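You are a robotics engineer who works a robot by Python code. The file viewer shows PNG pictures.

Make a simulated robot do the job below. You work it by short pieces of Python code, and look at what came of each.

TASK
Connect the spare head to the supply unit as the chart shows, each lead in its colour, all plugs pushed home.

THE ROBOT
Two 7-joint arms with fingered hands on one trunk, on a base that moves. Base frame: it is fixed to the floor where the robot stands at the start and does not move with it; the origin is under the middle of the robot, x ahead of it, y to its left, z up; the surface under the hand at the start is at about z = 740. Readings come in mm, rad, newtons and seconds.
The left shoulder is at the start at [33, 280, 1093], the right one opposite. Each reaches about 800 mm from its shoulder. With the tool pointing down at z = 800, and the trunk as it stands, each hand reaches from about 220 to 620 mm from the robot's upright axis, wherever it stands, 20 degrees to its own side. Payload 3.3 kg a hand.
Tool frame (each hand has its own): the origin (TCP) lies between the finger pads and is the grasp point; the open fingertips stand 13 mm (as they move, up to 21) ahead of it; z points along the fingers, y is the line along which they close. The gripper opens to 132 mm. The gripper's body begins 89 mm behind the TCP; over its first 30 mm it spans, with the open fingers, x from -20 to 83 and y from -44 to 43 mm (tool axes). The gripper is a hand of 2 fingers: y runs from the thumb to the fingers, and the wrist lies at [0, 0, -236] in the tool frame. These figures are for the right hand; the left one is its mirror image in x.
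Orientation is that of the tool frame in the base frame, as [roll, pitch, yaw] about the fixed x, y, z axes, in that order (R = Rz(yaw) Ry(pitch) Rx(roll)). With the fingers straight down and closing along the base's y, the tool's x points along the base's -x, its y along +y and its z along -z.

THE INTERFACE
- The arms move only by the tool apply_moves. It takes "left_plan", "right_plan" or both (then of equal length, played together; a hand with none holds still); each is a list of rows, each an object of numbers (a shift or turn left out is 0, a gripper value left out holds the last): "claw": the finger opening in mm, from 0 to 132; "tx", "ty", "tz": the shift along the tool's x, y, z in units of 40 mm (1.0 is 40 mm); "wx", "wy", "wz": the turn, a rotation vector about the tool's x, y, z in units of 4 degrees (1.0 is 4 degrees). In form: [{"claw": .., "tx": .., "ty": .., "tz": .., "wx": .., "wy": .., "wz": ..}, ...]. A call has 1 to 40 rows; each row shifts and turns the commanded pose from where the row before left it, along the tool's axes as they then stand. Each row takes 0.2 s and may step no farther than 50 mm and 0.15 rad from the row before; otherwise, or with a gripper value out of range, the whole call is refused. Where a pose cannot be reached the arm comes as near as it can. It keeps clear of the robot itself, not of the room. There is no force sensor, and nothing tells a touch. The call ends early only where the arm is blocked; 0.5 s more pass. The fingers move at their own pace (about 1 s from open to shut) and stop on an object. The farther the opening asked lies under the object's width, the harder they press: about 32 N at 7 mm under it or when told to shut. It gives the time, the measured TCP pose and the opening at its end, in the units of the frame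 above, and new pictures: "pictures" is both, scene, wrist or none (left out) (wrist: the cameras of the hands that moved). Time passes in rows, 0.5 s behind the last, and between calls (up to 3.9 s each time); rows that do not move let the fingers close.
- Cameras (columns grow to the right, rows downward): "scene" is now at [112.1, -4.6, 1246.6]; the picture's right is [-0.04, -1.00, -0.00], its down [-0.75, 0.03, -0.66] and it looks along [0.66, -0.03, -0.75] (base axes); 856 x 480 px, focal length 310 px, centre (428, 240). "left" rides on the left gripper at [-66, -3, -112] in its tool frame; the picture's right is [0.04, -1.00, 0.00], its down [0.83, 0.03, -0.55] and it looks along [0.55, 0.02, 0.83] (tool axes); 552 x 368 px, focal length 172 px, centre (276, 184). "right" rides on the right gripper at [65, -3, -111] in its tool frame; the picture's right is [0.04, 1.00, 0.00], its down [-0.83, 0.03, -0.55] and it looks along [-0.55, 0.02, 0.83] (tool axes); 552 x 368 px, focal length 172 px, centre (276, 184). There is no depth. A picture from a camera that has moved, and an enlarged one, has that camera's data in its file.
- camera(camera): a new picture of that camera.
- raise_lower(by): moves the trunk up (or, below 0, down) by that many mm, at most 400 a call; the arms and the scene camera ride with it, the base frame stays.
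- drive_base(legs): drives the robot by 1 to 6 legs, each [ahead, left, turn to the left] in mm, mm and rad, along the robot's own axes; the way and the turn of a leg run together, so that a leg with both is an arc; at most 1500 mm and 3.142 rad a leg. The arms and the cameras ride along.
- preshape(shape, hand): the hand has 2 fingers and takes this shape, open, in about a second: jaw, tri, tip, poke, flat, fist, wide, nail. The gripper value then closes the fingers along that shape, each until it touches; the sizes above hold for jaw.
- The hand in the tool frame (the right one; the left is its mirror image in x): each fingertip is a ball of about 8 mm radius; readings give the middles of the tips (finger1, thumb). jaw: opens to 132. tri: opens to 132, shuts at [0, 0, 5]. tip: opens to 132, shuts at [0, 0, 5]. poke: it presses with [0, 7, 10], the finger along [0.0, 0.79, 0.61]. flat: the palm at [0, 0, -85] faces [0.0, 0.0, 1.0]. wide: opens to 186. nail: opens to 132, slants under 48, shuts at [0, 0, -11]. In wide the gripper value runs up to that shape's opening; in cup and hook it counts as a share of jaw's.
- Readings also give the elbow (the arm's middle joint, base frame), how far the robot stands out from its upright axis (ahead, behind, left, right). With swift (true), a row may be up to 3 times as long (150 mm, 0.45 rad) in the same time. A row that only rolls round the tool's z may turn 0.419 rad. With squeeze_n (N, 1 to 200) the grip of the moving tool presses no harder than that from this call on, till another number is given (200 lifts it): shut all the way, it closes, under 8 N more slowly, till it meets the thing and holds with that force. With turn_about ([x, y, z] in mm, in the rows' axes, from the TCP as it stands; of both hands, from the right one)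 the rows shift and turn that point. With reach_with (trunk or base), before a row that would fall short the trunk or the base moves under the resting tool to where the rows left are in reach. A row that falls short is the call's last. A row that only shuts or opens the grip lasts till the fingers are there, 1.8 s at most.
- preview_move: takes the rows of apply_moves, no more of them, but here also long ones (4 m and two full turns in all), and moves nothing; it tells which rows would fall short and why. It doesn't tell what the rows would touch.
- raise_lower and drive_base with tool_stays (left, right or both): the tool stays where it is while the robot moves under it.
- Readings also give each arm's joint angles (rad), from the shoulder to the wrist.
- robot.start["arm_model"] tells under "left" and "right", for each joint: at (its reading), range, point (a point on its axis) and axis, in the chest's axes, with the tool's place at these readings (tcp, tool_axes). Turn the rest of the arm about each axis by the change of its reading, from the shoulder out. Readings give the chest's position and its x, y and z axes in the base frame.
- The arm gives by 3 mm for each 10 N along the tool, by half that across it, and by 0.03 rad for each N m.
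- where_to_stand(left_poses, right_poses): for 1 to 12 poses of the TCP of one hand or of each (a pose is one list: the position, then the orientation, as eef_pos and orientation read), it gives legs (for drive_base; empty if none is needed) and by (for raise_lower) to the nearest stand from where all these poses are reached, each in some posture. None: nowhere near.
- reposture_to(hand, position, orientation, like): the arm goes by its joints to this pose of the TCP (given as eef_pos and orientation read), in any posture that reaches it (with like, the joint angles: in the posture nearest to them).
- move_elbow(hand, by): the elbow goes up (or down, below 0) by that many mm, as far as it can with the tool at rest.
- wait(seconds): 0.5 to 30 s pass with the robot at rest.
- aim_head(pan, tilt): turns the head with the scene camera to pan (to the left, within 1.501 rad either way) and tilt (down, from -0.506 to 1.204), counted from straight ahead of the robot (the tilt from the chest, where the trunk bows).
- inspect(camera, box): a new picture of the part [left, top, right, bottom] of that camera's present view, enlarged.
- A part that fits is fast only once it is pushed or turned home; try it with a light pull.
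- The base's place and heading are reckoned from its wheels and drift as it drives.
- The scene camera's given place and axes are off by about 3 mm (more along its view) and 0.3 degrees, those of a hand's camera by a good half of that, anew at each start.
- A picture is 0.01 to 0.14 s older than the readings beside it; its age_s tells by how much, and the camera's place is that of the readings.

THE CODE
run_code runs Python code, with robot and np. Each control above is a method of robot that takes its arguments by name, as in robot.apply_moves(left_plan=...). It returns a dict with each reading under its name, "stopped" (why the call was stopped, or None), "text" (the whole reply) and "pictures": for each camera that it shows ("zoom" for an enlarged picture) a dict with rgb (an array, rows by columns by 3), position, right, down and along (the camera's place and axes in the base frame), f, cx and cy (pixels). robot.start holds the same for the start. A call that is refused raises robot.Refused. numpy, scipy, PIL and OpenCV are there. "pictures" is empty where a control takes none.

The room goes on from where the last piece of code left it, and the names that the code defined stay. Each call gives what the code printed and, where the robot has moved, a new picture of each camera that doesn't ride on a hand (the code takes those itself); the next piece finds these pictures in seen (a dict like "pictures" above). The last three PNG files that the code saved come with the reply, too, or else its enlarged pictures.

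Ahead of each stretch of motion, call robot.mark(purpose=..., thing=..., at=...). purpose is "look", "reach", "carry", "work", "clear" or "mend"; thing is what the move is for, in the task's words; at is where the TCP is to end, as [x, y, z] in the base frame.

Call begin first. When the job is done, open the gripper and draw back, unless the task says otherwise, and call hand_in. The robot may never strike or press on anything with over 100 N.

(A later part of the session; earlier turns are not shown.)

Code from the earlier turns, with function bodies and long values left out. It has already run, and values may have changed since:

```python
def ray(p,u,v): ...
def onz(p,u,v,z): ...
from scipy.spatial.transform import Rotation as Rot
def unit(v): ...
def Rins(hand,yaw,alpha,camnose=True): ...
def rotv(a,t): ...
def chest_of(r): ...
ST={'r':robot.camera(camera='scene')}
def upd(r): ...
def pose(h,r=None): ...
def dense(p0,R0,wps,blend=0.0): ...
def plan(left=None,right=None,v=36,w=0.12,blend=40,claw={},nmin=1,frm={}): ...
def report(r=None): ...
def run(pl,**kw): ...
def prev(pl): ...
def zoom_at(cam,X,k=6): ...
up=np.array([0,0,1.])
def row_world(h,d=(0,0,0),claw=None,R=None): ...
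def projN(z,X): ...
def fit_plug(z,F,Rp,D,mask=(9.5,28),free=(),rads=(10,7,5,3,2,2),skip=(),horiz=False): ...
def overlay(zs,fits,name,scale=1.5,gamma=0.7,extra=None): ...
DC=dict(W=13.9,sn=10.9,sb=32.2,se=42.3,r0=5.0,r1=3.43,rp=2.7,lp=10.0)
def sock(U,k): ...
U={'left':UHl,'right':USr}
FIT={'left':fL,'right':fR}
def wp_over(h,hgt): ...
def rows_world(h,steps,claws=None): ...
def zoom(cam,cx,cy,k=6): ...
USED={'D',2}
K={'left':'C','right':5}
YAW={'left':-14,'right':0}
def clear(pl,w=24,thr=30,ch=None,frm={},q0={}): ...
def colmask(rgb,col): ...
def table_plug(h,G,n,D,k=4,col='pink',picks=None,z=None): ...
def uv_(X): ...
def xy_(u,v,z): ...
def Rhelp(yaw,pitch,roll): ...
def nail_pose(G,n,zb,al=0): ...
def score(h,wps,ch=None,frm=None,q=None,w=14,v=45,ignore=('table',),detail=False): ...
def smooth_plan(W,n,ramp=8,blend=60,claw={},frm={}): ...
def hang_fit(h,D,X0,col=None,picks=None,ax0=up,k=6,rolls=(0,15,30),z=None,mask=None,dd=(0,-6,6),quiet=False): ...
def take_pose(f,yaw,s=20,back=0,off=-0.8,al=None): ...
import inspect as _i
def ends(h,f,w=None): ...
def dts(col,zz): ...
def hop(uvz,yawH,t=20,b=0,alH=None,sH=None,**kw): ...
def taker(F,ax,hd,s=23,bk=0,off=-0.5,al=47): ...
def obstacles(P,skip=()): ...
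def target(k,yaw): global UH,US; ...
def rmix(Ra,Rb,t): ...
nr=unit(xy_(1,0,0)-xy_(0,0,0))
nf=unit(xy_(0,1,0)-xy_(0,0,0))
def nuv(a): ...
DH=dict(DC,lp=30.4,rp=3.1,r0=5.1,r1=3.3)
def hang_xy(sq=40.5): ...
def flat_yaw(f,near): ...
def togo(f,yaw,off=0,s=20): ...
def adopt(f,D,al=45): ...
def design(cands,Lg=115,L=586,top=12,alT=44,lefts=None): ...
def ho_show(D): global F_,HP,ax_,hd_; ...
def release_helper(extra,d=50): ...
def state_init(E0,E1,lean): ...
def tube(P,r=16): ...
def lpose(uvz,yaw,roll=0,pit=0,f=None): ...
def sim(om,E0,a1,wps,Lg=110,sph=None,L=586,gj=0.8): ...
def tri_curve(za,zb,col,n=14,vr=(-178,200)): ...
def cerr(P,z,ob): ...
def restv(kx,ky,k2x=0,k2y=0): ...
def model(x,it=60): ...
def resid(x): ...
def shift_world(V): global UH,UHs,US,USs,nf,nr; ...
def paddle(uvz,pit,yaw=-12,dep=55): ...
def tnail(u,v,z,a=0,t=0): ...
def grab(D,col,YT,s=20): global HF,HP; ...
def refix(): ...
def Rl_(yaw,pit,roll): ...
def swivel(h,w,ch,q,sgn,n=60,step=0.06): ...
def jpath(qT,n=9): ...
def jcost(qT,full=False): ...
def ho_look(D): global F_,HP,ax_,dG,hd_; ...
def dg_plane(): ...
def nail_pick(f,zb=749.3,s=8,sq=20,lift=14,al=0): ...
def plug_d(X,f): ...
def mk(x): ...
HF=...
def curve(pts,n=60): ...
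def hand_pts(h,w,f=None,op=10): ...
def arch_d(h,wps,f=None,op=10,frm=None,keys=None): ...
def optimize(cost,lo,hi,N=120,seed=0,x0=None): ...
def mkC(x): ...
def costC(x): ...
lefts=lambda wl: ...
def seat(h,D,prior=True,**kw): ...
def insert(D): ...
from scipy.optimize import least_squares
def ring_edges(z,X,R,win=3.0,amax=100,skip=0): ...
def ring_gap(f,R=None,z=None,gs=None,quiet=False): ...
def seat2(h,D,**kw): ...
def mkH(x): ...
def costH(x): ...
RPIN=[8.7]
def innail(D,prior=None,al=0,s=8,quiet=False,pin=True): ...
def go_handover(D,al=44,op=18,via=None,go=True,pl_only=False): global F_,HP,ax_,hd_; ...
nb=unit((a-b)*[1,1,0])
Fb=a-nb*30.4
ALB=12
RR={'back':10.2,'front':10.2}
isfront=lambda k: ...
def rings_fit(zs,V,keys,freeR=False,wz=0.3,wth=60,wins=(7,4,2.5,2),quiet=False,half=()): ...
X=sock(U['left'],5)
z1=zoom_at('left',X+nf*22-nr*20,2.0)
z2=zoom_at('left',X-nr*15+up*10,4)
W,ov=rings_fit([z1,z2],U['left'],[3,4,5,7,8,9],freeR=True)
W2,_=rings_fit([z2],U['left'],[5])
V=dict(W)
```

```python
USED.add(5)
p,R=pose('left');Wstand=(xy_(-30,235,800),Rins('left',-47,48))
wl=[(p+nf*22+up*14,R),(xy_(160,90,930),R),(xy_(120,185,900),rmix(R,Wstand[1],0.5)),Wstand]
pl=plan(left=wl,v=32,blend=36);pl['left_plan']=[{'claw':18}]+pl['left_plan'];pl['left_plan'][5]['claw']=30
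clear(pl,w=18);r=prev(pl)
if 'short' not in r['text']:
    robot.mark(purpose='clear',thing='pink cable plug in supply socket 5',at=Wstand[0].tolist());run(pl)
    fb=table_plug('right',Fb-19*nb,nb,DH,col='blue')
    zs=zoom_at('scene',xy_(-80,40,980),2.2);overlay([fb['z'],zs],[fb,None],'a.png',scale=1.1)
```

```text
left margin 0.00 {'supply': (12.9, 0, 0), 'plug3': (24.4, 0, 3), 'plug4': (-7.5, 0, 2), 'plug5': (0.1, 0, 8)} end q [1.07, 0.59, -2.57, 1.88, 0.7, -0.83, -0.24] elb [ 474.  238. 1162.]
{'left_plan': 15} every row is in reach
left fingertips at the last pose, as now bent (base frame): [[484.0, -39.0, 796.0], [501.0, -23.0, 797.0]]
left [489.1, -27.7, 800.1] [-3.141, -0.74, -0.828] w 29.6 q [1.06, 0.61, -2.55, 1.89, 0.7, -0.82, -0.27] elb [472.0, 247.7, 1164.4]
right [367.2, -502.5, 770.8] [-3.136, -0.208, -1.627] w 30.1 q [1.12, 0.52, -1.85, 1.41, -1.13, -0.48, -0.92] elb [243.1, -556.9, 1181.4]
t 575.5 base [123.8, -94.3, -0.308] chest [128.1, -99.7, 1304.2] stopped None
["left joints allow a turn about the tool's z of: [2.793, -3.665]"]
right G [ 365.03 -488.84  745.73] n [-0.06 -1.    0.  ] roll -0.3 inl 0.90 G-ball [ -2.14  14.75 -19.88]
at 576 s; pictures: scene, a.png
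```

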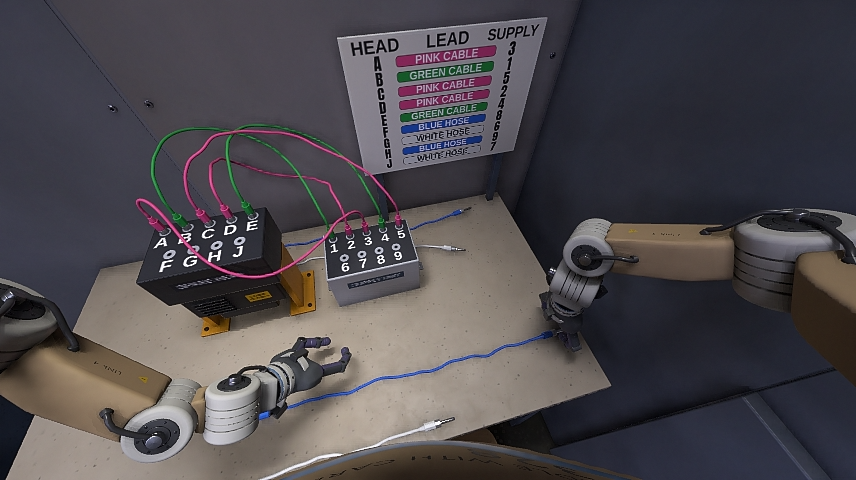

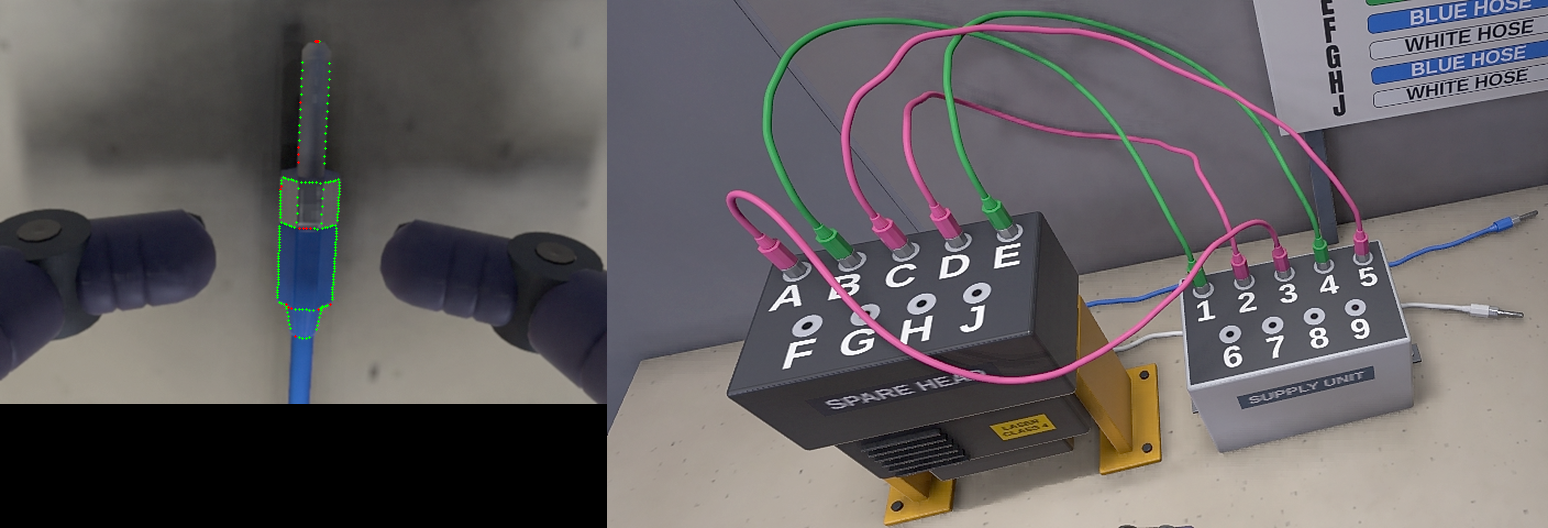

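```python
zl=zoom('left',276,184,1.0);zl2=zoom('left',420,250,2.0)
overlay([zl,zl2],[None,None],'a.png',scale=1.4);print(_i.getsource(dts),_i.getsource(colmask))
```

```text
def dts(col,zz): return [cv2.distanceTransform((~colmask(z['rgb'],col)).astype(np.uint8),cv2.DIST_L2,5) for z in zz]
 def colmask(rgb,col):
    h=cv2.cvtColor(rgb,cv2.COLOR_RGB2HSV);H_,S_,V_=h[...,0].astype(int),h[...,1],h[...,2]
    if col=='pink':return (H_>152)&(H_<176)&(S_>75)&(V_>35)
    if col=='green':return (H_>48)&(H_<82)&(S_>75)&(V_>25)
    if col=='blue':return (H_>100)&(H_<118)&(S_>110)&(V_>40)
at 576 s; pictures: a.png
```

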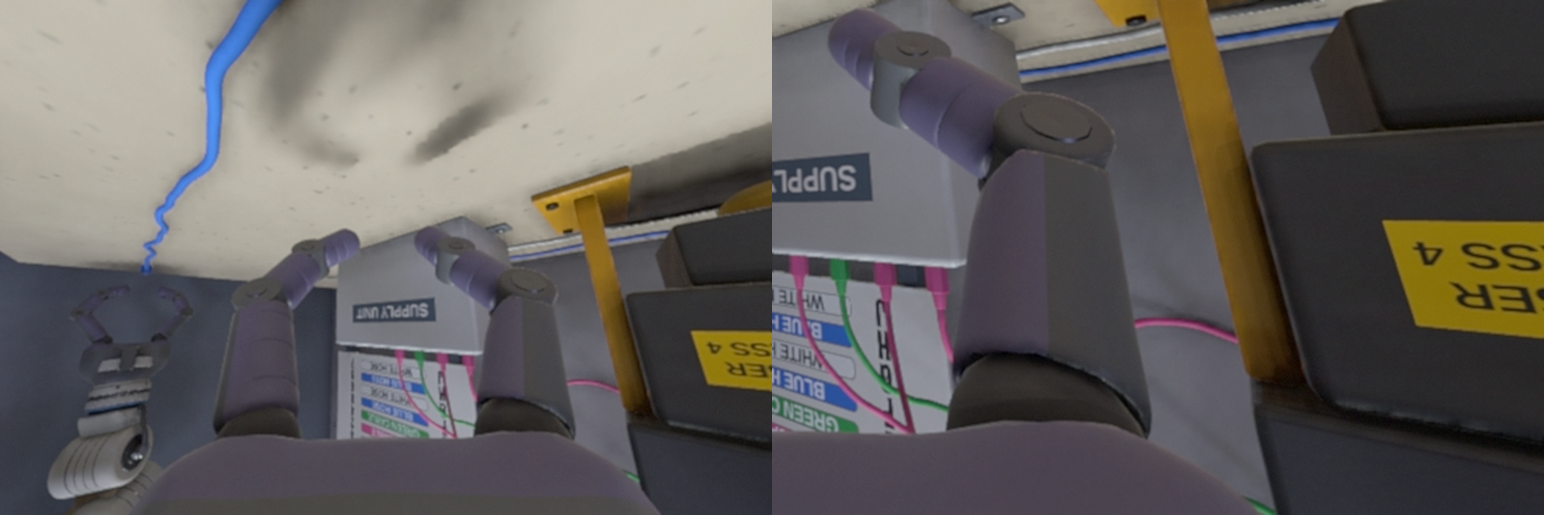

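```python
zs210=zs
def nail_pick(f,zb=749.3,s=8,sq=20,lift=14,al=0,op=21,dyaw=0):
    G=f['F']+f['ax']*s;n=rotv(up,np.radians(dyaw))@f['n'];w=nail_pose(G,n,zb,al)
    pl=plan(right=[nail_pose(G,n,zb+11,al),w],v=9,w=0.06,blend=4,claw={'right':op})
    pl['right_plan']+=[{},{'claw':0},{},{},{}]
    if lift: pl['right_plan']+=[row_world('right',(0,0,lift*0.4),R=w[1]),row_world('right',(0,0,lift*0.6),R=w[1])]
    return run(pl,squeeze_n=sq)
robot.mark(purpose='reach',thing='plug of the front blue hose',at=nail_pose(fb['F']+8*fb['ax'],fb['n'],748.2,ALB)[0].tolist())
nail_pick(fb,zb=748.2,al=ALB,op=24)
RPIN[0]=0;HP=innail(DH,al=ALB);overlay([HP['z'],zoom('right',276,184,1.6)],[HP,None],'a.png',scale=1.3)
```

```text
left [489.2, -28.0, 799.9] [-3.141, -0.74, -0.828] w 29.6 q [1.06, 0.61, -2.55, 1.88, 0.7, -0.82, -0.27] elb [469.7, 246.6, 1160.5]
right [365.4, -504.6, 750.7] [-3.14, -0.207, -1.628] w 9.1 q [1.08, 0.5, -1.86, 1.34, -1.07, -0.48, -0.97] elb [243.2, -554.0, 1170.3]
t 579.5 base [123.8, -94.3, -0.308] chest [128.1, -99.6, 1304.2] stopped None
["right joints allow a turn about the tool's z of: [6.283, -2.269]"]
helper F_t [ 7.67  0.01 -9.7 ] alpha 8.7 side 0.5 s 7.8 off 0.1 roll 0 inl 0.76 depth fix None
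at 580 s; pictures: scene, a.png
```

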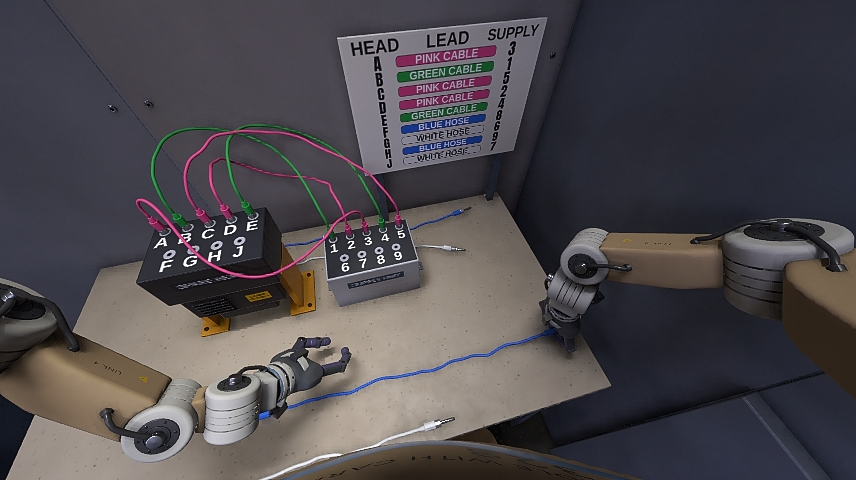

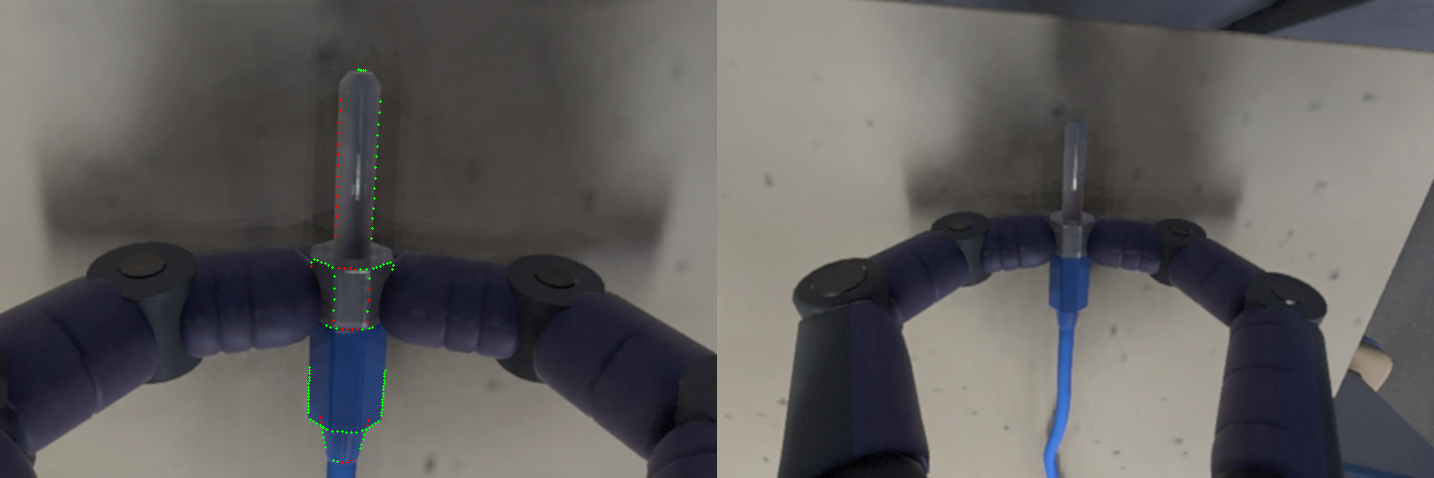

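```python
RPIN[0]=8.1
r=ST['r'];bx,by,hd=r['robot x, y, heading'];chU=(chest_of(r)[0]+up*75,chest_of(r)[1])
Whelp=(np.array([511,-193,1345.]),Rhelp(12,52,0));p0,R0=pose('right');frm=(p0+up*75,R0)
def mk(x): return [(np.array(x[0:3]),rmix(R0,Whelp[1],x[3])),(np.array(x[4:7]),rmix(R0,Whelp[1],x[7])),Whelp]
def cost(x):
    w=mk(x);s=score('right',w,ch=chU,frm=frm);P=np.array([frm[0]]+[a[0] for a in w]);L=np.linalg.norm(np.diff(P,axis=0),axis=1).sum()
    return min(s[1],45)+120*min(s[0],0.25)-0.1*L,s
xL=optimize(cost,[370,-470,880,0,420,-340,1050,0.3],[450,-380,1000,0.4,520,-200,1220,0.85],N=70);wr=mk(xL)
e,Rr=ends('right',HP,Whelp);print(e,Rr[:,2])
```

```text
[421.1, -397.3, 914.1, 0.2, 461.8, -327.0, 1085.0, 0.8] ((np.float64(0.05831737202417964), np.float64(46.57719112872951), 'rwall', array([ 2.23,  0.04, -1.41,  1.76, -1.41,  0.04, -0.26])),)
[ 494.4  -161.32 1357.97] [-0.29  0.95  0.13]
at 580 s; pictures: none, as the robot has not moved
```

```python
robot.mark(purpose='carry',thing='blue hose, lifted so that its far plug hangs',at=Whelp[0].tolist())
r=upd(robot.raise_lower(by=75));report()
pl=smooth_plan({'right':wr},32,ramp=8,blend=100);clear(pl,w=12,thr=45);r=prev(pl)
if 'short' not in r['text'] and not ST['r']['stopped']:
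    run(pl)
    zl=zoom('left',230,130,2.2);HP=innail(DH,prior=HP);zr=zoom('right',276,184,1.0);zs=zoom_at('scene',np.array([470,-90,765.]),4)
    overlay([zs,zl,HP['z']],[None,None,HP],'a.png',scale=1.0);print(hang_xy())
```

```text
left [490.8, -28.9, 875.3] [-3.141, -0.732, -0.829] w 29.6 q [0.48, 0.83, -1.66, 1.9, 0.34, -0.7, -0.66] elb [380.8, 319.2, 1187.0]
right [363.9, -504.5, 824.5] [3.141, -0.209, -1.628] w 9.1 q [0.99, 0.51, -1.69, 1.3, -1.13, -0.56, -1.06] elb [230.3, -551.7, 1225.4]
t 581.0 base [123.8, -94.3, -0.308] chest [125.4, -101.0, 1379.7] stopped None
right margin 0.04 {'rwall': (32.3, 0, 23)} end q [2.21, 0.03, -1.4, 1.74, -1.43, 0.02, -0.28] elb [ 283. -426. 1558.]
{'right_plan': 32} every row is in reach
right fingertips at the last pose, as now bent (base frame): [[495.0, -195.0, 1349.0], [513.0, -191.0, 1365.0]]
left [491.4, -27.8, 874.8] [-3.139, -0.734, -0.824] w 29.6 q [0.47, 0.83, -1.65, 1.9, 0.34, -0.71, -0.66] elb [378.3, 318.0, 1186.4]
right [512.1, -189.9, 1346.3] [-2.482, -0.002, -1.364] w 9.0 q [2.38, 0.05, -1.6, 1.78, -1.2, 0.14, -0.2] elb [251.9, -421.9, 1589.7]
t 588.7 base [123.8, -94.3, -0.308] chest [125.6, -98.8, 1377.7] stopped None
["right joints allow a turn about the tool's z of: [3.142, -2.967]"]
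helper F_t [  7.82  -0.88 -11.63] alpha -1.5 side -2.4 s 7.9 off -0.4 roll -4 inl 0.73 depth fix -3.000000000000014
[ 485.49 -102.91 1353.98]
at 592 s; pictures: scene, a.png
```

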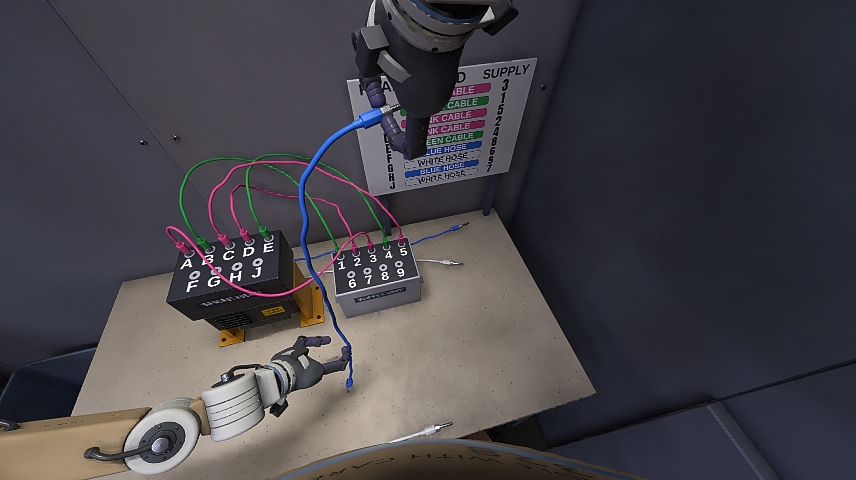

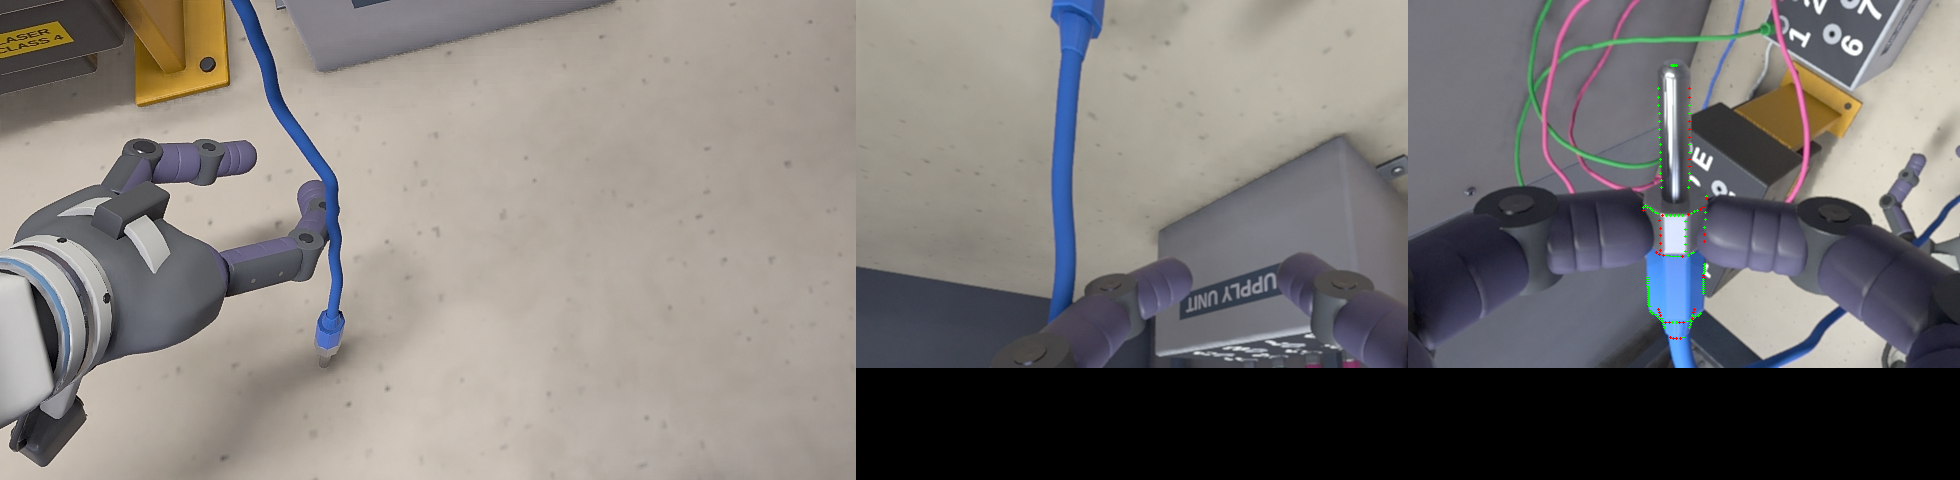

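```python
T=onz(zs,324,367,742);print('tip',T,uv_(T))
# relief end: on the ray of its pixel, 73 mm from the tip
o,d=ray(zs,334,312);ts=np.arange(600,900,0.5);Q=o+ts[:,None]*unit(d);e=np.abs(np.linalg.norm(Q-T,axis=1)-70);i=np.argmin(np.where(Q[:,2]>760,e,99));E_=Q[i];axp=unit(E_-T);print(E_,axp,np.degrees(np.arccos(axp[2])))
def tri_pts(za,pxs,zb,col,vr=(-178,330),zr=(735,1400)):
    D_=dts(col,[zb])[0];out=[]
    for px in pxs:
        c,a=ray(za,*px);T_=np.arange(150,1100,1.0);P=c+T_[:,None]*unit(a);Q=np.array([uv_(x) for x in P[[0,-1]]]);V=np.linspace(Q[0,1],Q[1,1],len(T_));uv=projN(zb,P)
        ok=(V>vr[0])&(V<vr[1])&(P[:,2]>zr[0])&(P[:,2]<zr[1])&(uv[:,0]>0)&(uv[:,0]<D_.shape[1]-1)&(uv[:,1]>0)&(uv[:,1]<D_.shape[0]-1)&((P-zb['position'])@zb['along']>30)
        hit=np.zeros(len(P),bool);hit[ok]=D_[uv[ok,1].astype(int),uv[ok,0].astype(int)]<0.5;idx=np.where(hit)[0];gr=np.split(idx,np.where(np.diff(idx)>2)[0]+1) if len(idx) else []
        out.append([uv_(P[g].mean(0)).round().astype(int).tolist() for g in gr])
    return out
pxs=[((x-607)/1.1,y/1.1) for x,y in [(733,193),(775,215),(820,270),(865,320),(920,357),(1020,380),(1100,358),(1160,305),(1210,252),(1258,221)]]
for t in tri_pts(zs210,pxs,zr,'pink',vr=(0,250),zr=(900,1150)):print(t)
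overlay([zr],[None],'a.png',scale=2)
```

```text
tip [429.34 -14.11 742.  ] [-39.26 295.76 742.  ]
[435.86 -34.51 808.79] [ 0.09 -0.29  0.95] 17.7805772185668
[]
[]
[]
[]
[]
[[-127, 132, 963]]
[[-69, 126, 960]]
[[-15, 107, 986]]
[[30, 74, 1000], [25, 46, 970]]
[[71, 43, 993], [69, 18, 968]]
at 592 s; pictures: a.png
```

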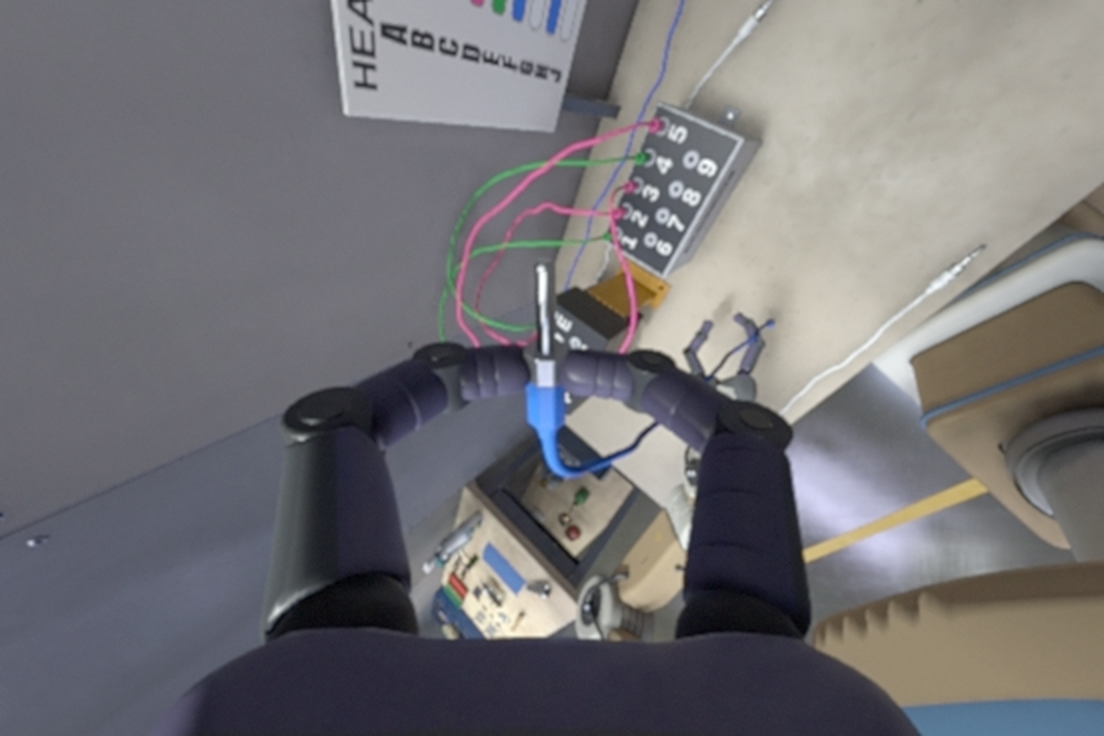

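```python
p,R=pose('right');w=(np.array([550,-250,1358.]),R)
pl=smooth_plan({'right':[w]},10,ramp=4,blend=0);r=prev(pl)
if 'short' not in r['text']:
    run(pl);zl=zoom('left',235,110,2.4);zs=zoom_at('scene',np.array([490,-100,765.]),5)
    overlay([zs,zl],[None,None],'a.png',scale=1.2)
```

```text
{'right_plan': 10} every row is in reach
right fingertips at the last pose, as now bent (base frame): [[534.0, -255.0, 1361.0], [552.0, -251.0, 1376.0]]
left [491.4, -27.7, 874.8] [-3.139, -0.734, -0.824] w 29.6 q [0.47, 0.83, -1.65, 1.9, 0.34, -0.7, -0.66] elb [379.7, 321.8, 1188.8]
right [549.9, -252.8, 1357.8] [-2.482, -0.001, -1.365] w 8.7 q [2.34, 0.18, -1.67, 1.68, -1.17, 0.18, -0.44] elb [249.1, -459.2, 1579.8]
t 599.5 base [123.8, -94.3, -0.308] chest [125.8, -99.2, 1377.7] stopped None
["right joints allow a turn about the tool's z of: [3.491, -2.793]"]
at 601 s; pictures: scene, a.png
```

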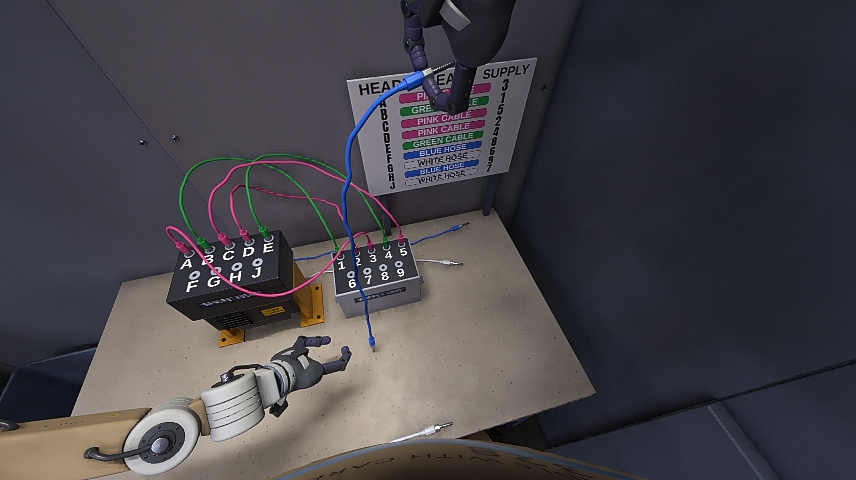

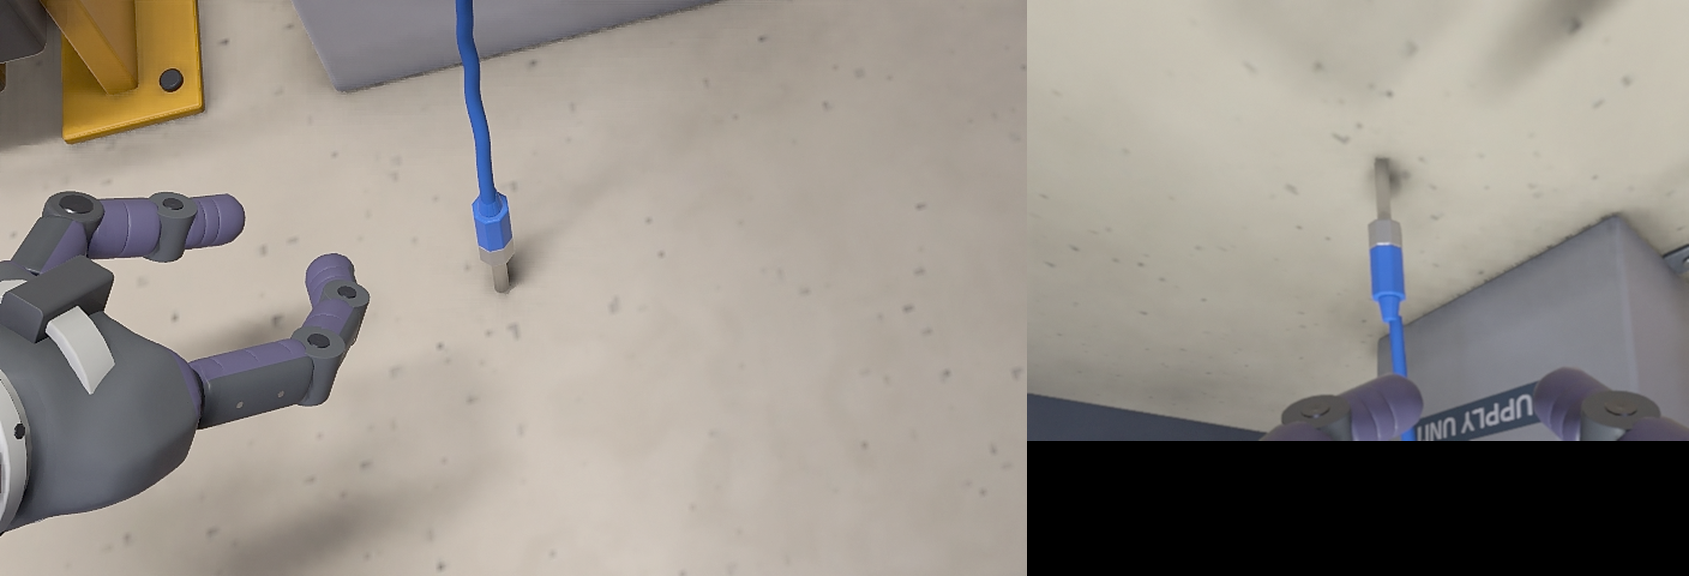

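```python
def grab2(D,col,YT,s=20,picks=None):
    """the plug stands with its tip on the table"""
    global HF,HP
    w=take_pose(HF,YT,back=2,off=0,s=s);wv=take_pose(HF,YT,back=32,off=0,s=s+14);pl=plan(left=[wv,w],v=22,w=0.09,blend=24);r=prev(pl)
    if 'short' in r['text']:return False
    robot.mark(purpose='reach',thing='hanging plug of the %s hose'%col,at=w[0].tolist());run(pl)
    HF=hang_fit('left',D,HF['F']+HF['ax']*22,col,z=zoom_at('left',HF['F']+HF['ax']*6,3.4),ax0=HF['ax']);return grab_end(D,YT,s)
def grab_end(D,YT,s=20):
    global HF,HP
    YT=flat_yaw(HF,YT);ok=False
    for i in range(3):
        w,e=togo(HF,YT,s=s)
        if HF['inl']<0.55:break
        dR=np.degrees(Rot.from_matrix(pose('left')[1].T@w[1]).magnitude())
        if abs(e[0])<1.3 and abs(e[1])<3 and abs(e[2])<2.5 and dR<9:ok=True;break
        if i==2 or np.abs(e).max()>14:break
        run(plan(left=[w],v=6,w=0.08));z=zoom_at('left',HF['F']+HF['ax']*6,3.4);HF=fit_plug(z,HF['F'],HF['R'],D,mask=None);HF['z']=z
    if ok:
        run({'left_plan':[{'claw':0},{},{}]});adopt(HF,D);HP=innail(D,prior=HP);overlay([FIT['left']['z'],HP['z']],[FIT['left'],HP],'a.png',scale=1.2)
    else: overlay([HF['z']],[HF],'a.png')
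    return ok
T=onz(zs,502/1.2,289/1.2,742);o,d=ray(zs,489/1.2,192/1.2);ts=np.arange(600,900,0.5);Q=o+ts[:,None]*unit(d);e=np.abs(np.linalg.norm(Q-T,axis=1)-71);E_=Q[np.argmin(np.where(Q[:,2]>760,e,99))];axp=unit(E_-T);print(T,axp)
HF=hang_fit('left',DH,T+axp*50,'blue',z=zoom_at('left',T+axp*38,5),ax0=axp);print(HF['tip']-T);overlay([HF['z']],[HF],'b.png')
if HF['inl']>0.6 and np.linalg.norm(HF['tip']-T)<12:
    o=HF['z']['position'];dd=(HF['tip']-o)*((740.5-HF['tip'][2])/(HF['tip'][2]-o[2]));HF['F']=HF['F']+dd;print(dd)
    ok=grab2(DH,'blue',flat_yaw(HF,-42));print(ok)
```

```text
[499.72 -94.48 742.  ] [ 0.18 -0.11  0.98]
blob depth 216.00737 guess 213.60633386654052
hang tip [500.18 -97.24 736.96] tilt [13.2  -7.88] flat yaw mod 45: 40.0 inl 0.80 rms 0.28
[ 0.46 -2.76 -5.04]
[-1.85  3.26  3.54]
{'left_plan': 7} every row is in reach
left fingertips at the last pose, as now bent (base frame): [[491.0, -115.0, 792.0], [525.0, -84.0, 789.0]]
left [505.7, -97.3, 793.7] [3.038, -0.523, -0.802] w 29.6 q [0.58, 0.49, -1.52, 1.41, -0.22, -0.58, -0.31] elb [406.0, 224.4, 1154.5]
right [549.5, -253.1, 1357.9] [-2.482, -0.001, -1.365] w 8.6 q [2.34, 0.18, -1.67, 1.68, -1.17, 0.18, -0.44] elb [248.1, -458.7, 1581.1]
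t 610.5 base [123.8, -94.3, -0.308] chest [126.7, -99.2, 1379.3] stopped None
["left joints allow a turn about the tool's z of: [3.491, -3.84]"]
blob depth 136.38213 guess 135.71617077647036
hang tip [498.13 -95.19 738.92] tilt [14.84 -7.22] flat yaw mod 45: 37.5 inl 0.85 rms 0.27
  inl 0.85 to go: ahead 3.8 side -2.2 up -2.0
left [512.1, -98.3, 793.3] [3.002, -0.521, -0.808] w 29.6 q [0.6, 0.48, -1.5, 1.36, -0.26, -0.5, -0.3] elb [407.2, 221.1, 1157.1]
right [549.9, -253.0, 1357.7] [-2.482, -0.001, -1.365] w 8.6 q [2.34, 0.18, -1.67, 1.68, -1.17, 0.18, -0.44] elb [248.1, -458.7, 1581.1]
t 612.9 base [123.8, -94.3, -0.308] chest [127.0, -99.1, 1379.3] stopped None
["left joints allow a turn about the tool's z of: [3.491, -4.014]"]
  inl 0.85 to go: ahead 0.3 side 0.2 up -0.1
left [511.4, -99.7, 790.9] [3.002, -0.521, -0.808] w 10.3 q [0.6, 0.48, -1.51, 1.36, -0.26, -0.5, -0.31] elb [406.8, 223.8, 1158.4]
right [549.6, -253.0, 1357.9] [-2.482, -0.001, -1.365] w 8.7 q [2.34, 0.18, -1.67, 1.68, -1.17, 0.18, -0.44] elb [248.1, -458.7, 1581.1]
t 615.9 base [123.8, -94.3, -0.308] chest [126.7, -99.1, 1379.3] stopped None
["left joints allow a turn about the tool's z of: [3.491, -4.014]"]
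left tip_t [-33.8   -0.8   40.37] alpha 47.7 side -1.4 s 18.3 off -1.4 roll -0 inl 0.79 rms 0.28 
[[-0.2, 11.1, 5.4], [0.4, -12.5, 2.7]]
helper F_t [  8.55  -0.54 -13.3 ] alpha -18.3 side -1.2 s 8.8 off 0.5 roll 4 inl 0.73 depth fix 1.2999999999999705
True
at 616 s; pictures: scene, b.png, a.png
```

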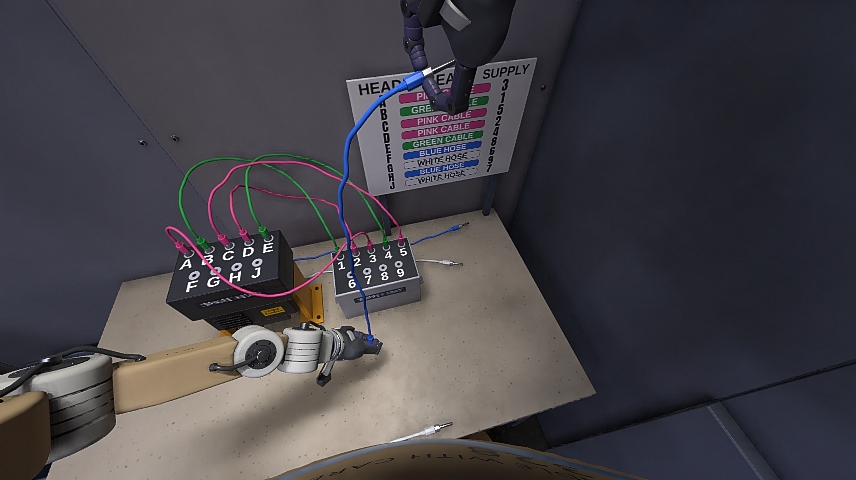

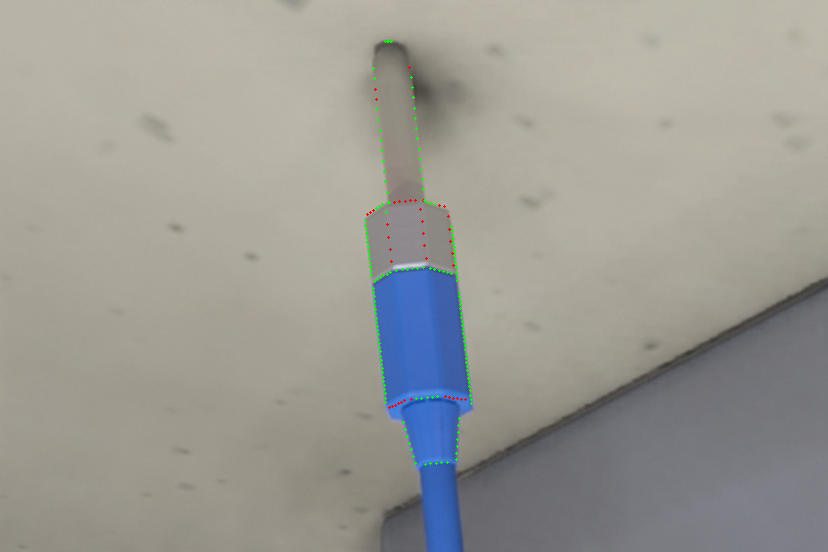

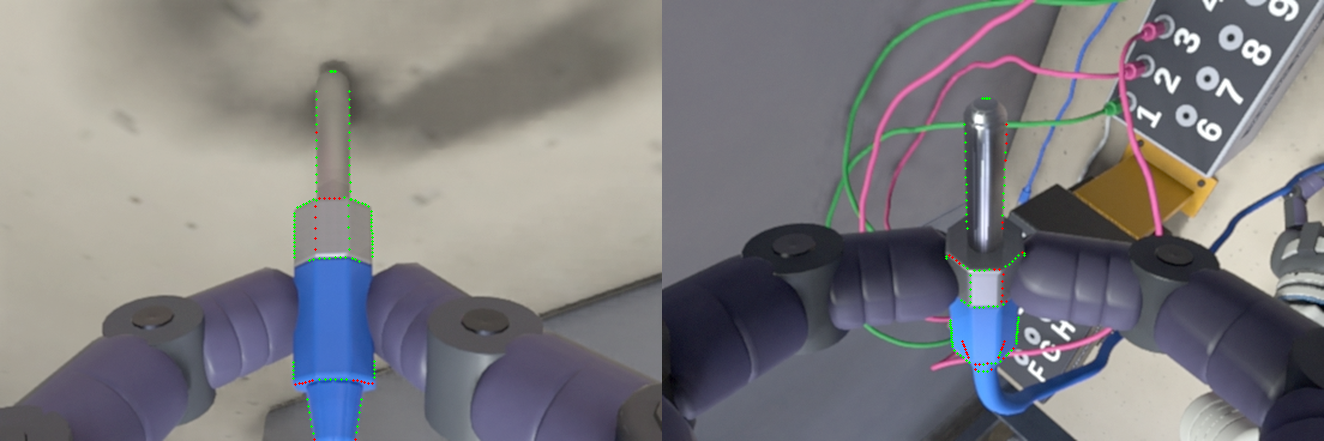

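```python
r=ST['r'];ch=chest_of(r);qL=np.array(r['left_joint angles'])
def chs(dz=0,back_=0,left_=0):
    hd=r['robot x, y, heading'][2];return (ch[0]+up*dz-back_*np.array([np.cos(hd),np.sin(hd),0])+left_*np.array([-np.sin(hd),np.cos(hd),0]),ch[1])
target('F',-6)
for k in ('F','H'):
  K['left']=k
  for dz,bk in ((0,0),(95,0),(0,60)):
    for yaw in (-6,-20,-32):
        YAW['left']=yaw;wl=wp_over('left',12);w5=wp_over('left',-32)
        w=[lpose((20,200,900),-45,0,8),lpose((-80,140,1020),-42,0,8),(wl[0]+up*15+nf*15+nr*25,wl[1]),wl,w5]
        s=score('left',w,ch=chs(dz,bk),w=10,ignore=('table',));print(k,dz,bk,yaw,np.round(s[0],2),int(s[1]),s[2],s[3].round(2),robot.preview_move(**plan(left=w,v=40,w=0.14))['text'][:70].replace('\n',' ') if (dz,bk)==(0,0) else '')
```

```text
F 0 0 -6 0.23 7 head [ 0.58  1.29 -1.04  1.96 -0.48 -0.75  0.32] every row is in reach left fingertips at the last pose, as now bent (b
F 0 0 -20 0.21 7 head [ 0.49  1.36 -0.96  1.89 -0.39 -0.46  0.06] every row is in reach left fingertips at the last pose, as now bent (b
F 0 0 -32 0.21 7 head [ 0.47  1.38 -0.93  1.79 -0.4  -0.2  -0.13] every row is in reach left fingertips at the last pose, as now bent (b
F 95 0 -6 0.49 7 head [ 0.52  1.12 -1.25  1.68 -0.07 -0.66  0.07] 
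F 95 0 -20 0.51 7 head [ 0.5   1.18 -1.24  1.61 -0.08 -0.37 -0.1 ] 
F 95 0 -32 0.52 7 head [ 0.53  1.2  -1.24  1.5  -0.14 -0.12 -0.25] 
F 0 60 -6 0.29 7 head [ 0.76  1.13 -1.07  1.72 -0.59 -0.69  0.28] 
F 0 60 -20 0.29 7 head [ 0.71  1.19 -1.02  1.65 -0.53 -0.41  0.02] 
F 0 60 -32 0.29 7 head [ 0.71  1.2  -1.    1.54 -0.56 -0.16 -0.19] 
H 0 0 -6 0.13 7 head [ 0.66  1.04 -1.    1.99 -0.74 -0.99  0.47] every row is in reach left fingertips at the last pose, as now bent (b
H 0 0 -20 0.22 7 head [ 0.59  1.16 -0.98  1.96 -0.55 -0.72  0.14] every row is in reach left fingertips at the last pose, as now bent (b
H 0 0 -32 0.23 7 head [ 0.57  1.21 -0.94  1.89 -0.52 -0.46 -0.06] every row is in reach left fingertips at the last pose, as now bent (b
H 95 0 -6 0.5 7 head [ 0.61  0.95 -1.32  1.72 -0.1  -0.88  0.09] 
H 95 0 -20 0.51 7 head [ 0.56  1.03 -1.25  1.69 -0.12 -0.61 -0.1 ] 
H 95 0 -32 0.53 7 head [ 0.57  1.07 -1.24  1.61 -0.18 -0.36 -0.24] 
H 0 60 -6 0.28 7 head [ 0.86  0.93 -1.14  1.73 -0.72 -0.88  0.42] 
H 0 60 -20 0.29 7 head [ 0.78  1.02 -1.06  1.71 -0.61 -0.63  0.11] 
H 0 60 -32 0.31 7 head [ 0.77  1.05 -1.03  1.63 -0.61 -0.39 -0.1 ]
at 616 s; pictures: scene
```

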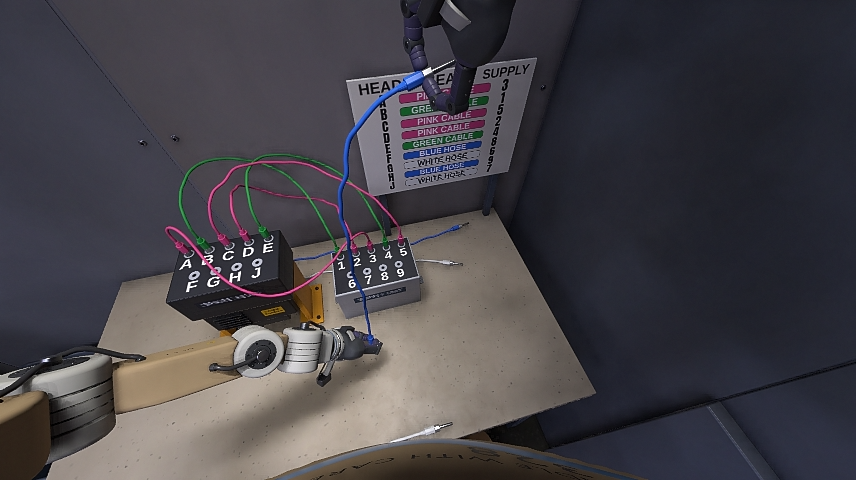

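```python
zr=zoom_at('right',xy_(-220,70,1030),5);zs=zoom_at('scene',xy_(-200,60,1020),4.5)
pxs=[((x-607)/1.1,y/1.1) for x,y in [(738,225),(733,193),(755,196),(775,215),(798,243),(820,270),(842,295),(865,320),(892,341),(920,357),(970,375),(1020,380)]]
for t,t2 in zip(tri_pts(zs210,pxs,zr,'pink',vr=(-10,250),zr=(900,1150)),tri_pts(zs210,pxs,zs,'pink',vr=(-10,250),zr=(900,1150))):print(t,t2)
overlay([zs,zr],[None,None],'a.png',scale=1.2)
```

```text
[[-298, 0, 1047]] [[-209, 114, 1139]]
[] [[-271, 15, 1088]]
[[-265, 9, 1078]] [[-236, 50, 1108], [-278, -8, 1064]]
[[-260, 15, 1063]] [[-230, 57, 1096]]
[] [[-223, 70, 1081]]
[] [[-216, 83, 1065]]
[[-231, 65, 1021]] [[-210, 93, 1048]]
[[-219, 83, 1009]] [[-203, 104, 1031]]
[[-203, 99, 998]] [[-140, 184, 1094], [-205, 97, 996]]
[[-186, 113, 991]] [[-194, 103, 979]]
[[-155, 131, 980]] [[-160, 123, 970]]
[] [[-125, 135, 967]]
at 616 s; pictures: a.png
```

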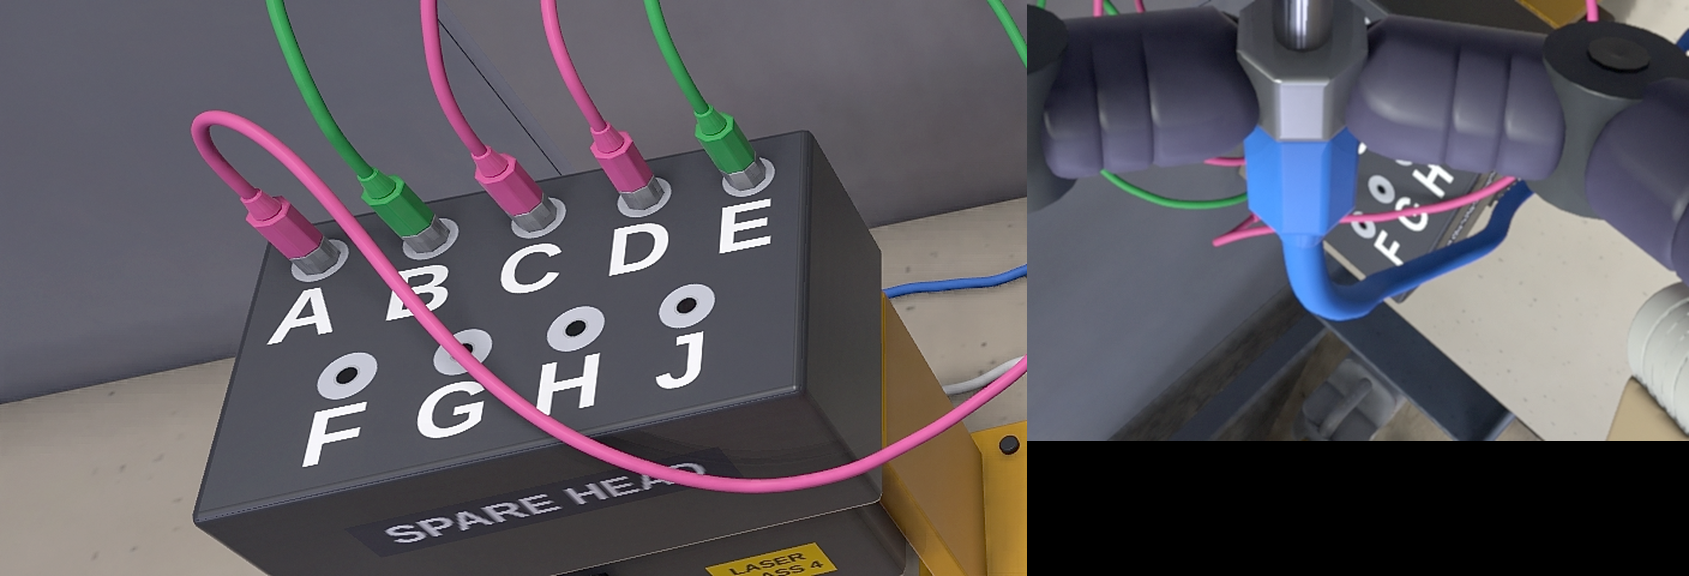

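```python
ARCH={'A3':curve([(-290,0,1033),(-284,3,1070),(-262,14,1070),(-245,42,1042),(-231,65,1021),(-203,99,998),(-160,126,975),(-127,132,963),(-69,126,962),(-15,107,986),(30,74,1000),(70,28,980),(81,0,913)],90)}
K['left']='F';YAW['left']=-10;wl=wp_over('left',13);w5=wp_over('left',-32)
def mkF(x): return [lpose(x[0:3],x[3],0,x[4]),lpose(x[5:8],x[8],0,x[9]),lpose(x[10:13],x[13],0,x[14]),wl]
def costF(x):
    w=mkF(x);s=score('left',w+[w5],w=10,ignore=('table',));s2=score('left',w[:3],w=10,ignore=('table',));a=arch_d('left',w[:3],FIT['left']);P=np.array([pose('left')[0]]+[q[0] for q in w]);L=np.linalg.norm(np.diff(P,axis=0),axis=1).sum()
    tz=min(obstacles(np.array([p+R@FIT['left']['tipt'] for p,R in zip(*dense(*pose('left'),w[:3]))])[::5])['head'].min(),15)
    return 200*min(s[0],0.3)+min(s2[1],20)+min(a,15)+2*tz-0.08*L+10*s[3][0],round(s[0],2),round(s2[1]),s2[2],s[3].round(2),round(a),round(tz),round(L)
xF=optimize(costF,[-30,150,900,-55,4, -170,90,1010,-50,4, -268,60,1015,-25,0],[70,240,1020,-20,18, -50,170,1070,-10,18, -240,100,1050,-8,10],N=110)
lefts=lambda wl:mkF(xF)
cands=[((u,v,zz),yh,t,b) for u in (60,100) for v in (90,120) for zz in (1270,) for yh in (50,58) for t in (34,46) for b in (18,)]
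out=design(cands,Lg=150,lefts=lefts,top=8)
```

```text
[-30.0, 180.7, 904.9, -41.4, 10.1, -170.0, 131.1, 1029.2, -45.3, 4.4, -254.7, 84.2, 1020.3, -18.8, 3.6] (np.float64(0.31), 31, 'head', array([ 0.69,  1.33, -1.19,  1.95, -0.41, -0.67,  0.26]), 16, 15, 504)
16 reachable
((60, 120, 1270), 50, 46, 18) R 0.63/95 L 0.70/255 mid [-248.  -16. 1257.] [-105.  -29. 1341.] tq 7 tw -90 maxd 525 n 19
((60, 90, 1270), 58, 34, 18) R 0.63/94 L 0.62/236 mid [-249.   -0. 1265.] [-113.  -24. 1361.] tq 8 tw -93 maxd 526 n 19
((60, 90, 1270), 50, 34, 18) R 0.64/92 L 0.64/225 mid [-242.   -7. 1261.] [-105.  -34. 1356.] tq 8 tw -89 maxd 526 n 19
((100, 90, 1270), 58, 46, 18) R 0.66/87 L 0.74/226 mid [-233.  -12. 1257.] [ -86.  -33. 1337.] tq 7 tw -88 maxd 526 n 19
((60, 120, 1270), 58, 46, 18) R 0.62/96 L 0.58/266 mid [-257.   -7. 1263.] [-116.  -17. 1349.] tq 6 tw -94 maxd 525 n 19
((60, 90, 1270), 50, 46, 18) R 0.57/111 L 0.74/225 mid [-252.  -23. 1254.] [-111.  -52. 1337.] tq 7 tw -83 maxd 526 n 19
((60, 90, 1270), 58, 46, 18) R 0.55/116 L 0.72/236 mid [-260.  -15. 1259.] [-120.  -40. 1344.] tq 6 tw -86 maxd 526 n 19
((100, 90, 1270), 50, 46, 18) R 0.68/80 L 0.76/215 mid [-225.  -18. 1251.] [ -78.  -43. 1330.] tq 8 tw -85 maxd 526 n 19
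at 616 s; pictures: none, as the robot has not moved
```

```python
def find_via(start,q,tk,N=110,ign=(),seed=0,extra=None,w0d=(26,24)):
    """start: pose at the socket; tk: [wpre2,wpre,wt]"""
    p,R=start;w0=(p+unit(-R[:,2]*[1,1,0])*w0d[0]+up*w0d[1],R);a=uv_(w0[0]);b=uv_(tk[0][0])
    mk=lambda x:[w0,(xy_(*x[0:3]),Rl_(*x[3:6])),(xy_(*x[6:9]),Rl_(*x[9:12]))]
    def cost(x):
        w=mk(x)+tk;s=score('left',w,frm=start,q=q,w=20,ignore=('table',)+tuple(ign));P=np.array([p]+[t[0] for t in w]);L=np.linalg.norm(np.diff(P,axis=0),axis=1).sum()
        Ra=[R]+[t[1] for t in w];A=sum(Rot.from_matrix(a_.T@b_).magnitude() for a_,b_ in zip(Ra[:-1],Ra[1:]));ex=extra(w) if extra else 0
        return 200*min(s[0],0.3)+min(s[1],20)-0.08*L-10*A+ex,round(s[0],2),round(s[1]),s[2],s[3].round(2),round(L),round(A,2),round(ex)
    x=optimize(cost,[a[0]+25,a[1]+8,a[2]+10,-45,15,-15, b[0]-110,a[1]+10,1100,-70,5,-30],[a[0]+130,a[1]+60,a[2]+90,0,60,10, b[0]+30,b[1]+50,b[2]-40,-15,50,10],N=N,seed=seed);return mk(x)
qF=costF(xF)[4]
for c in (((100,90,1270),58,46,18),((100,90,1270),50,46,18),((110,80,1260),50,42,18)):
    ha_,hb_=hop(*c,alT=44);F0=ha_[0]+ha_[1]@HP['Ft'];a0=ha_[1]@HP['axt'];h0=ha_[1][:,1]*np.sign(ha_[1][:,1]@[1,-0.5,0])
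    tk=[taker(F0,a0,h0,bk=85,s=55,al=44),taker(F0,a0,h0,bk=20,s=35,al=44),taker(F0,a0,h0,al=44)];print(c,[uv_(t[0]).round() for t in tk]);via=find_via(w5,qF,tk,N=70)
```

```text
((100, 90, 1270), 58, 46, 18) [array([  23.,  135., 1328.]), array([  67.,   90., 1301.]), array([  84.,   79., 1288.])]
[-196.0, 110.8, 1057.7, -41.9, 41.7, -3.1, -34.9, 134.5, 1133.7, -64.3, 29.1, -5.0] (np.float64(0.22), 41, 'head', array([ 1.52,  0.66, -1.03,  1.71, -1.19,  0.  ,  1.14]), 591, 1.9, 0)
((100, 90, 1270), 50, 46, 18) [array([  18.,  124., 1328.]), array([  67.,   86., 1301.]), array([  85.,   77., 1288.])]
[-204.6, 109.6, 1061.5, -38.4, 33.1, -3.0, -22.3, 131.2, 1128.9, -65.2, 12.5, -8.2] (np.float64(0.27), 43, 'head', array([ 1.57,  0.64, -1.11,  1.56, -1.15,  0.18,  0.96]), 601, 2.06, 0)
((110, 80, 1260), 50, 42, 18) [array([  31.,  114., 1322.]), array([  79.,   76., 1293.]), array([  97.,   68., 1280.])]
[-175.3, 114.9, 1046.8, -40.1, 34.9, -14.9, -11.0, 114.0, 1204.5, -61.2, 18.4, -16.2] (np.float64(0.2), 36, 'head', array([ 1.59,  0.56, -1.11,  1.47, -1.21,  0.13,  0.89]), 580, 1.68, 0)
at 616 s; pictures: none, as the robot has not moved
```

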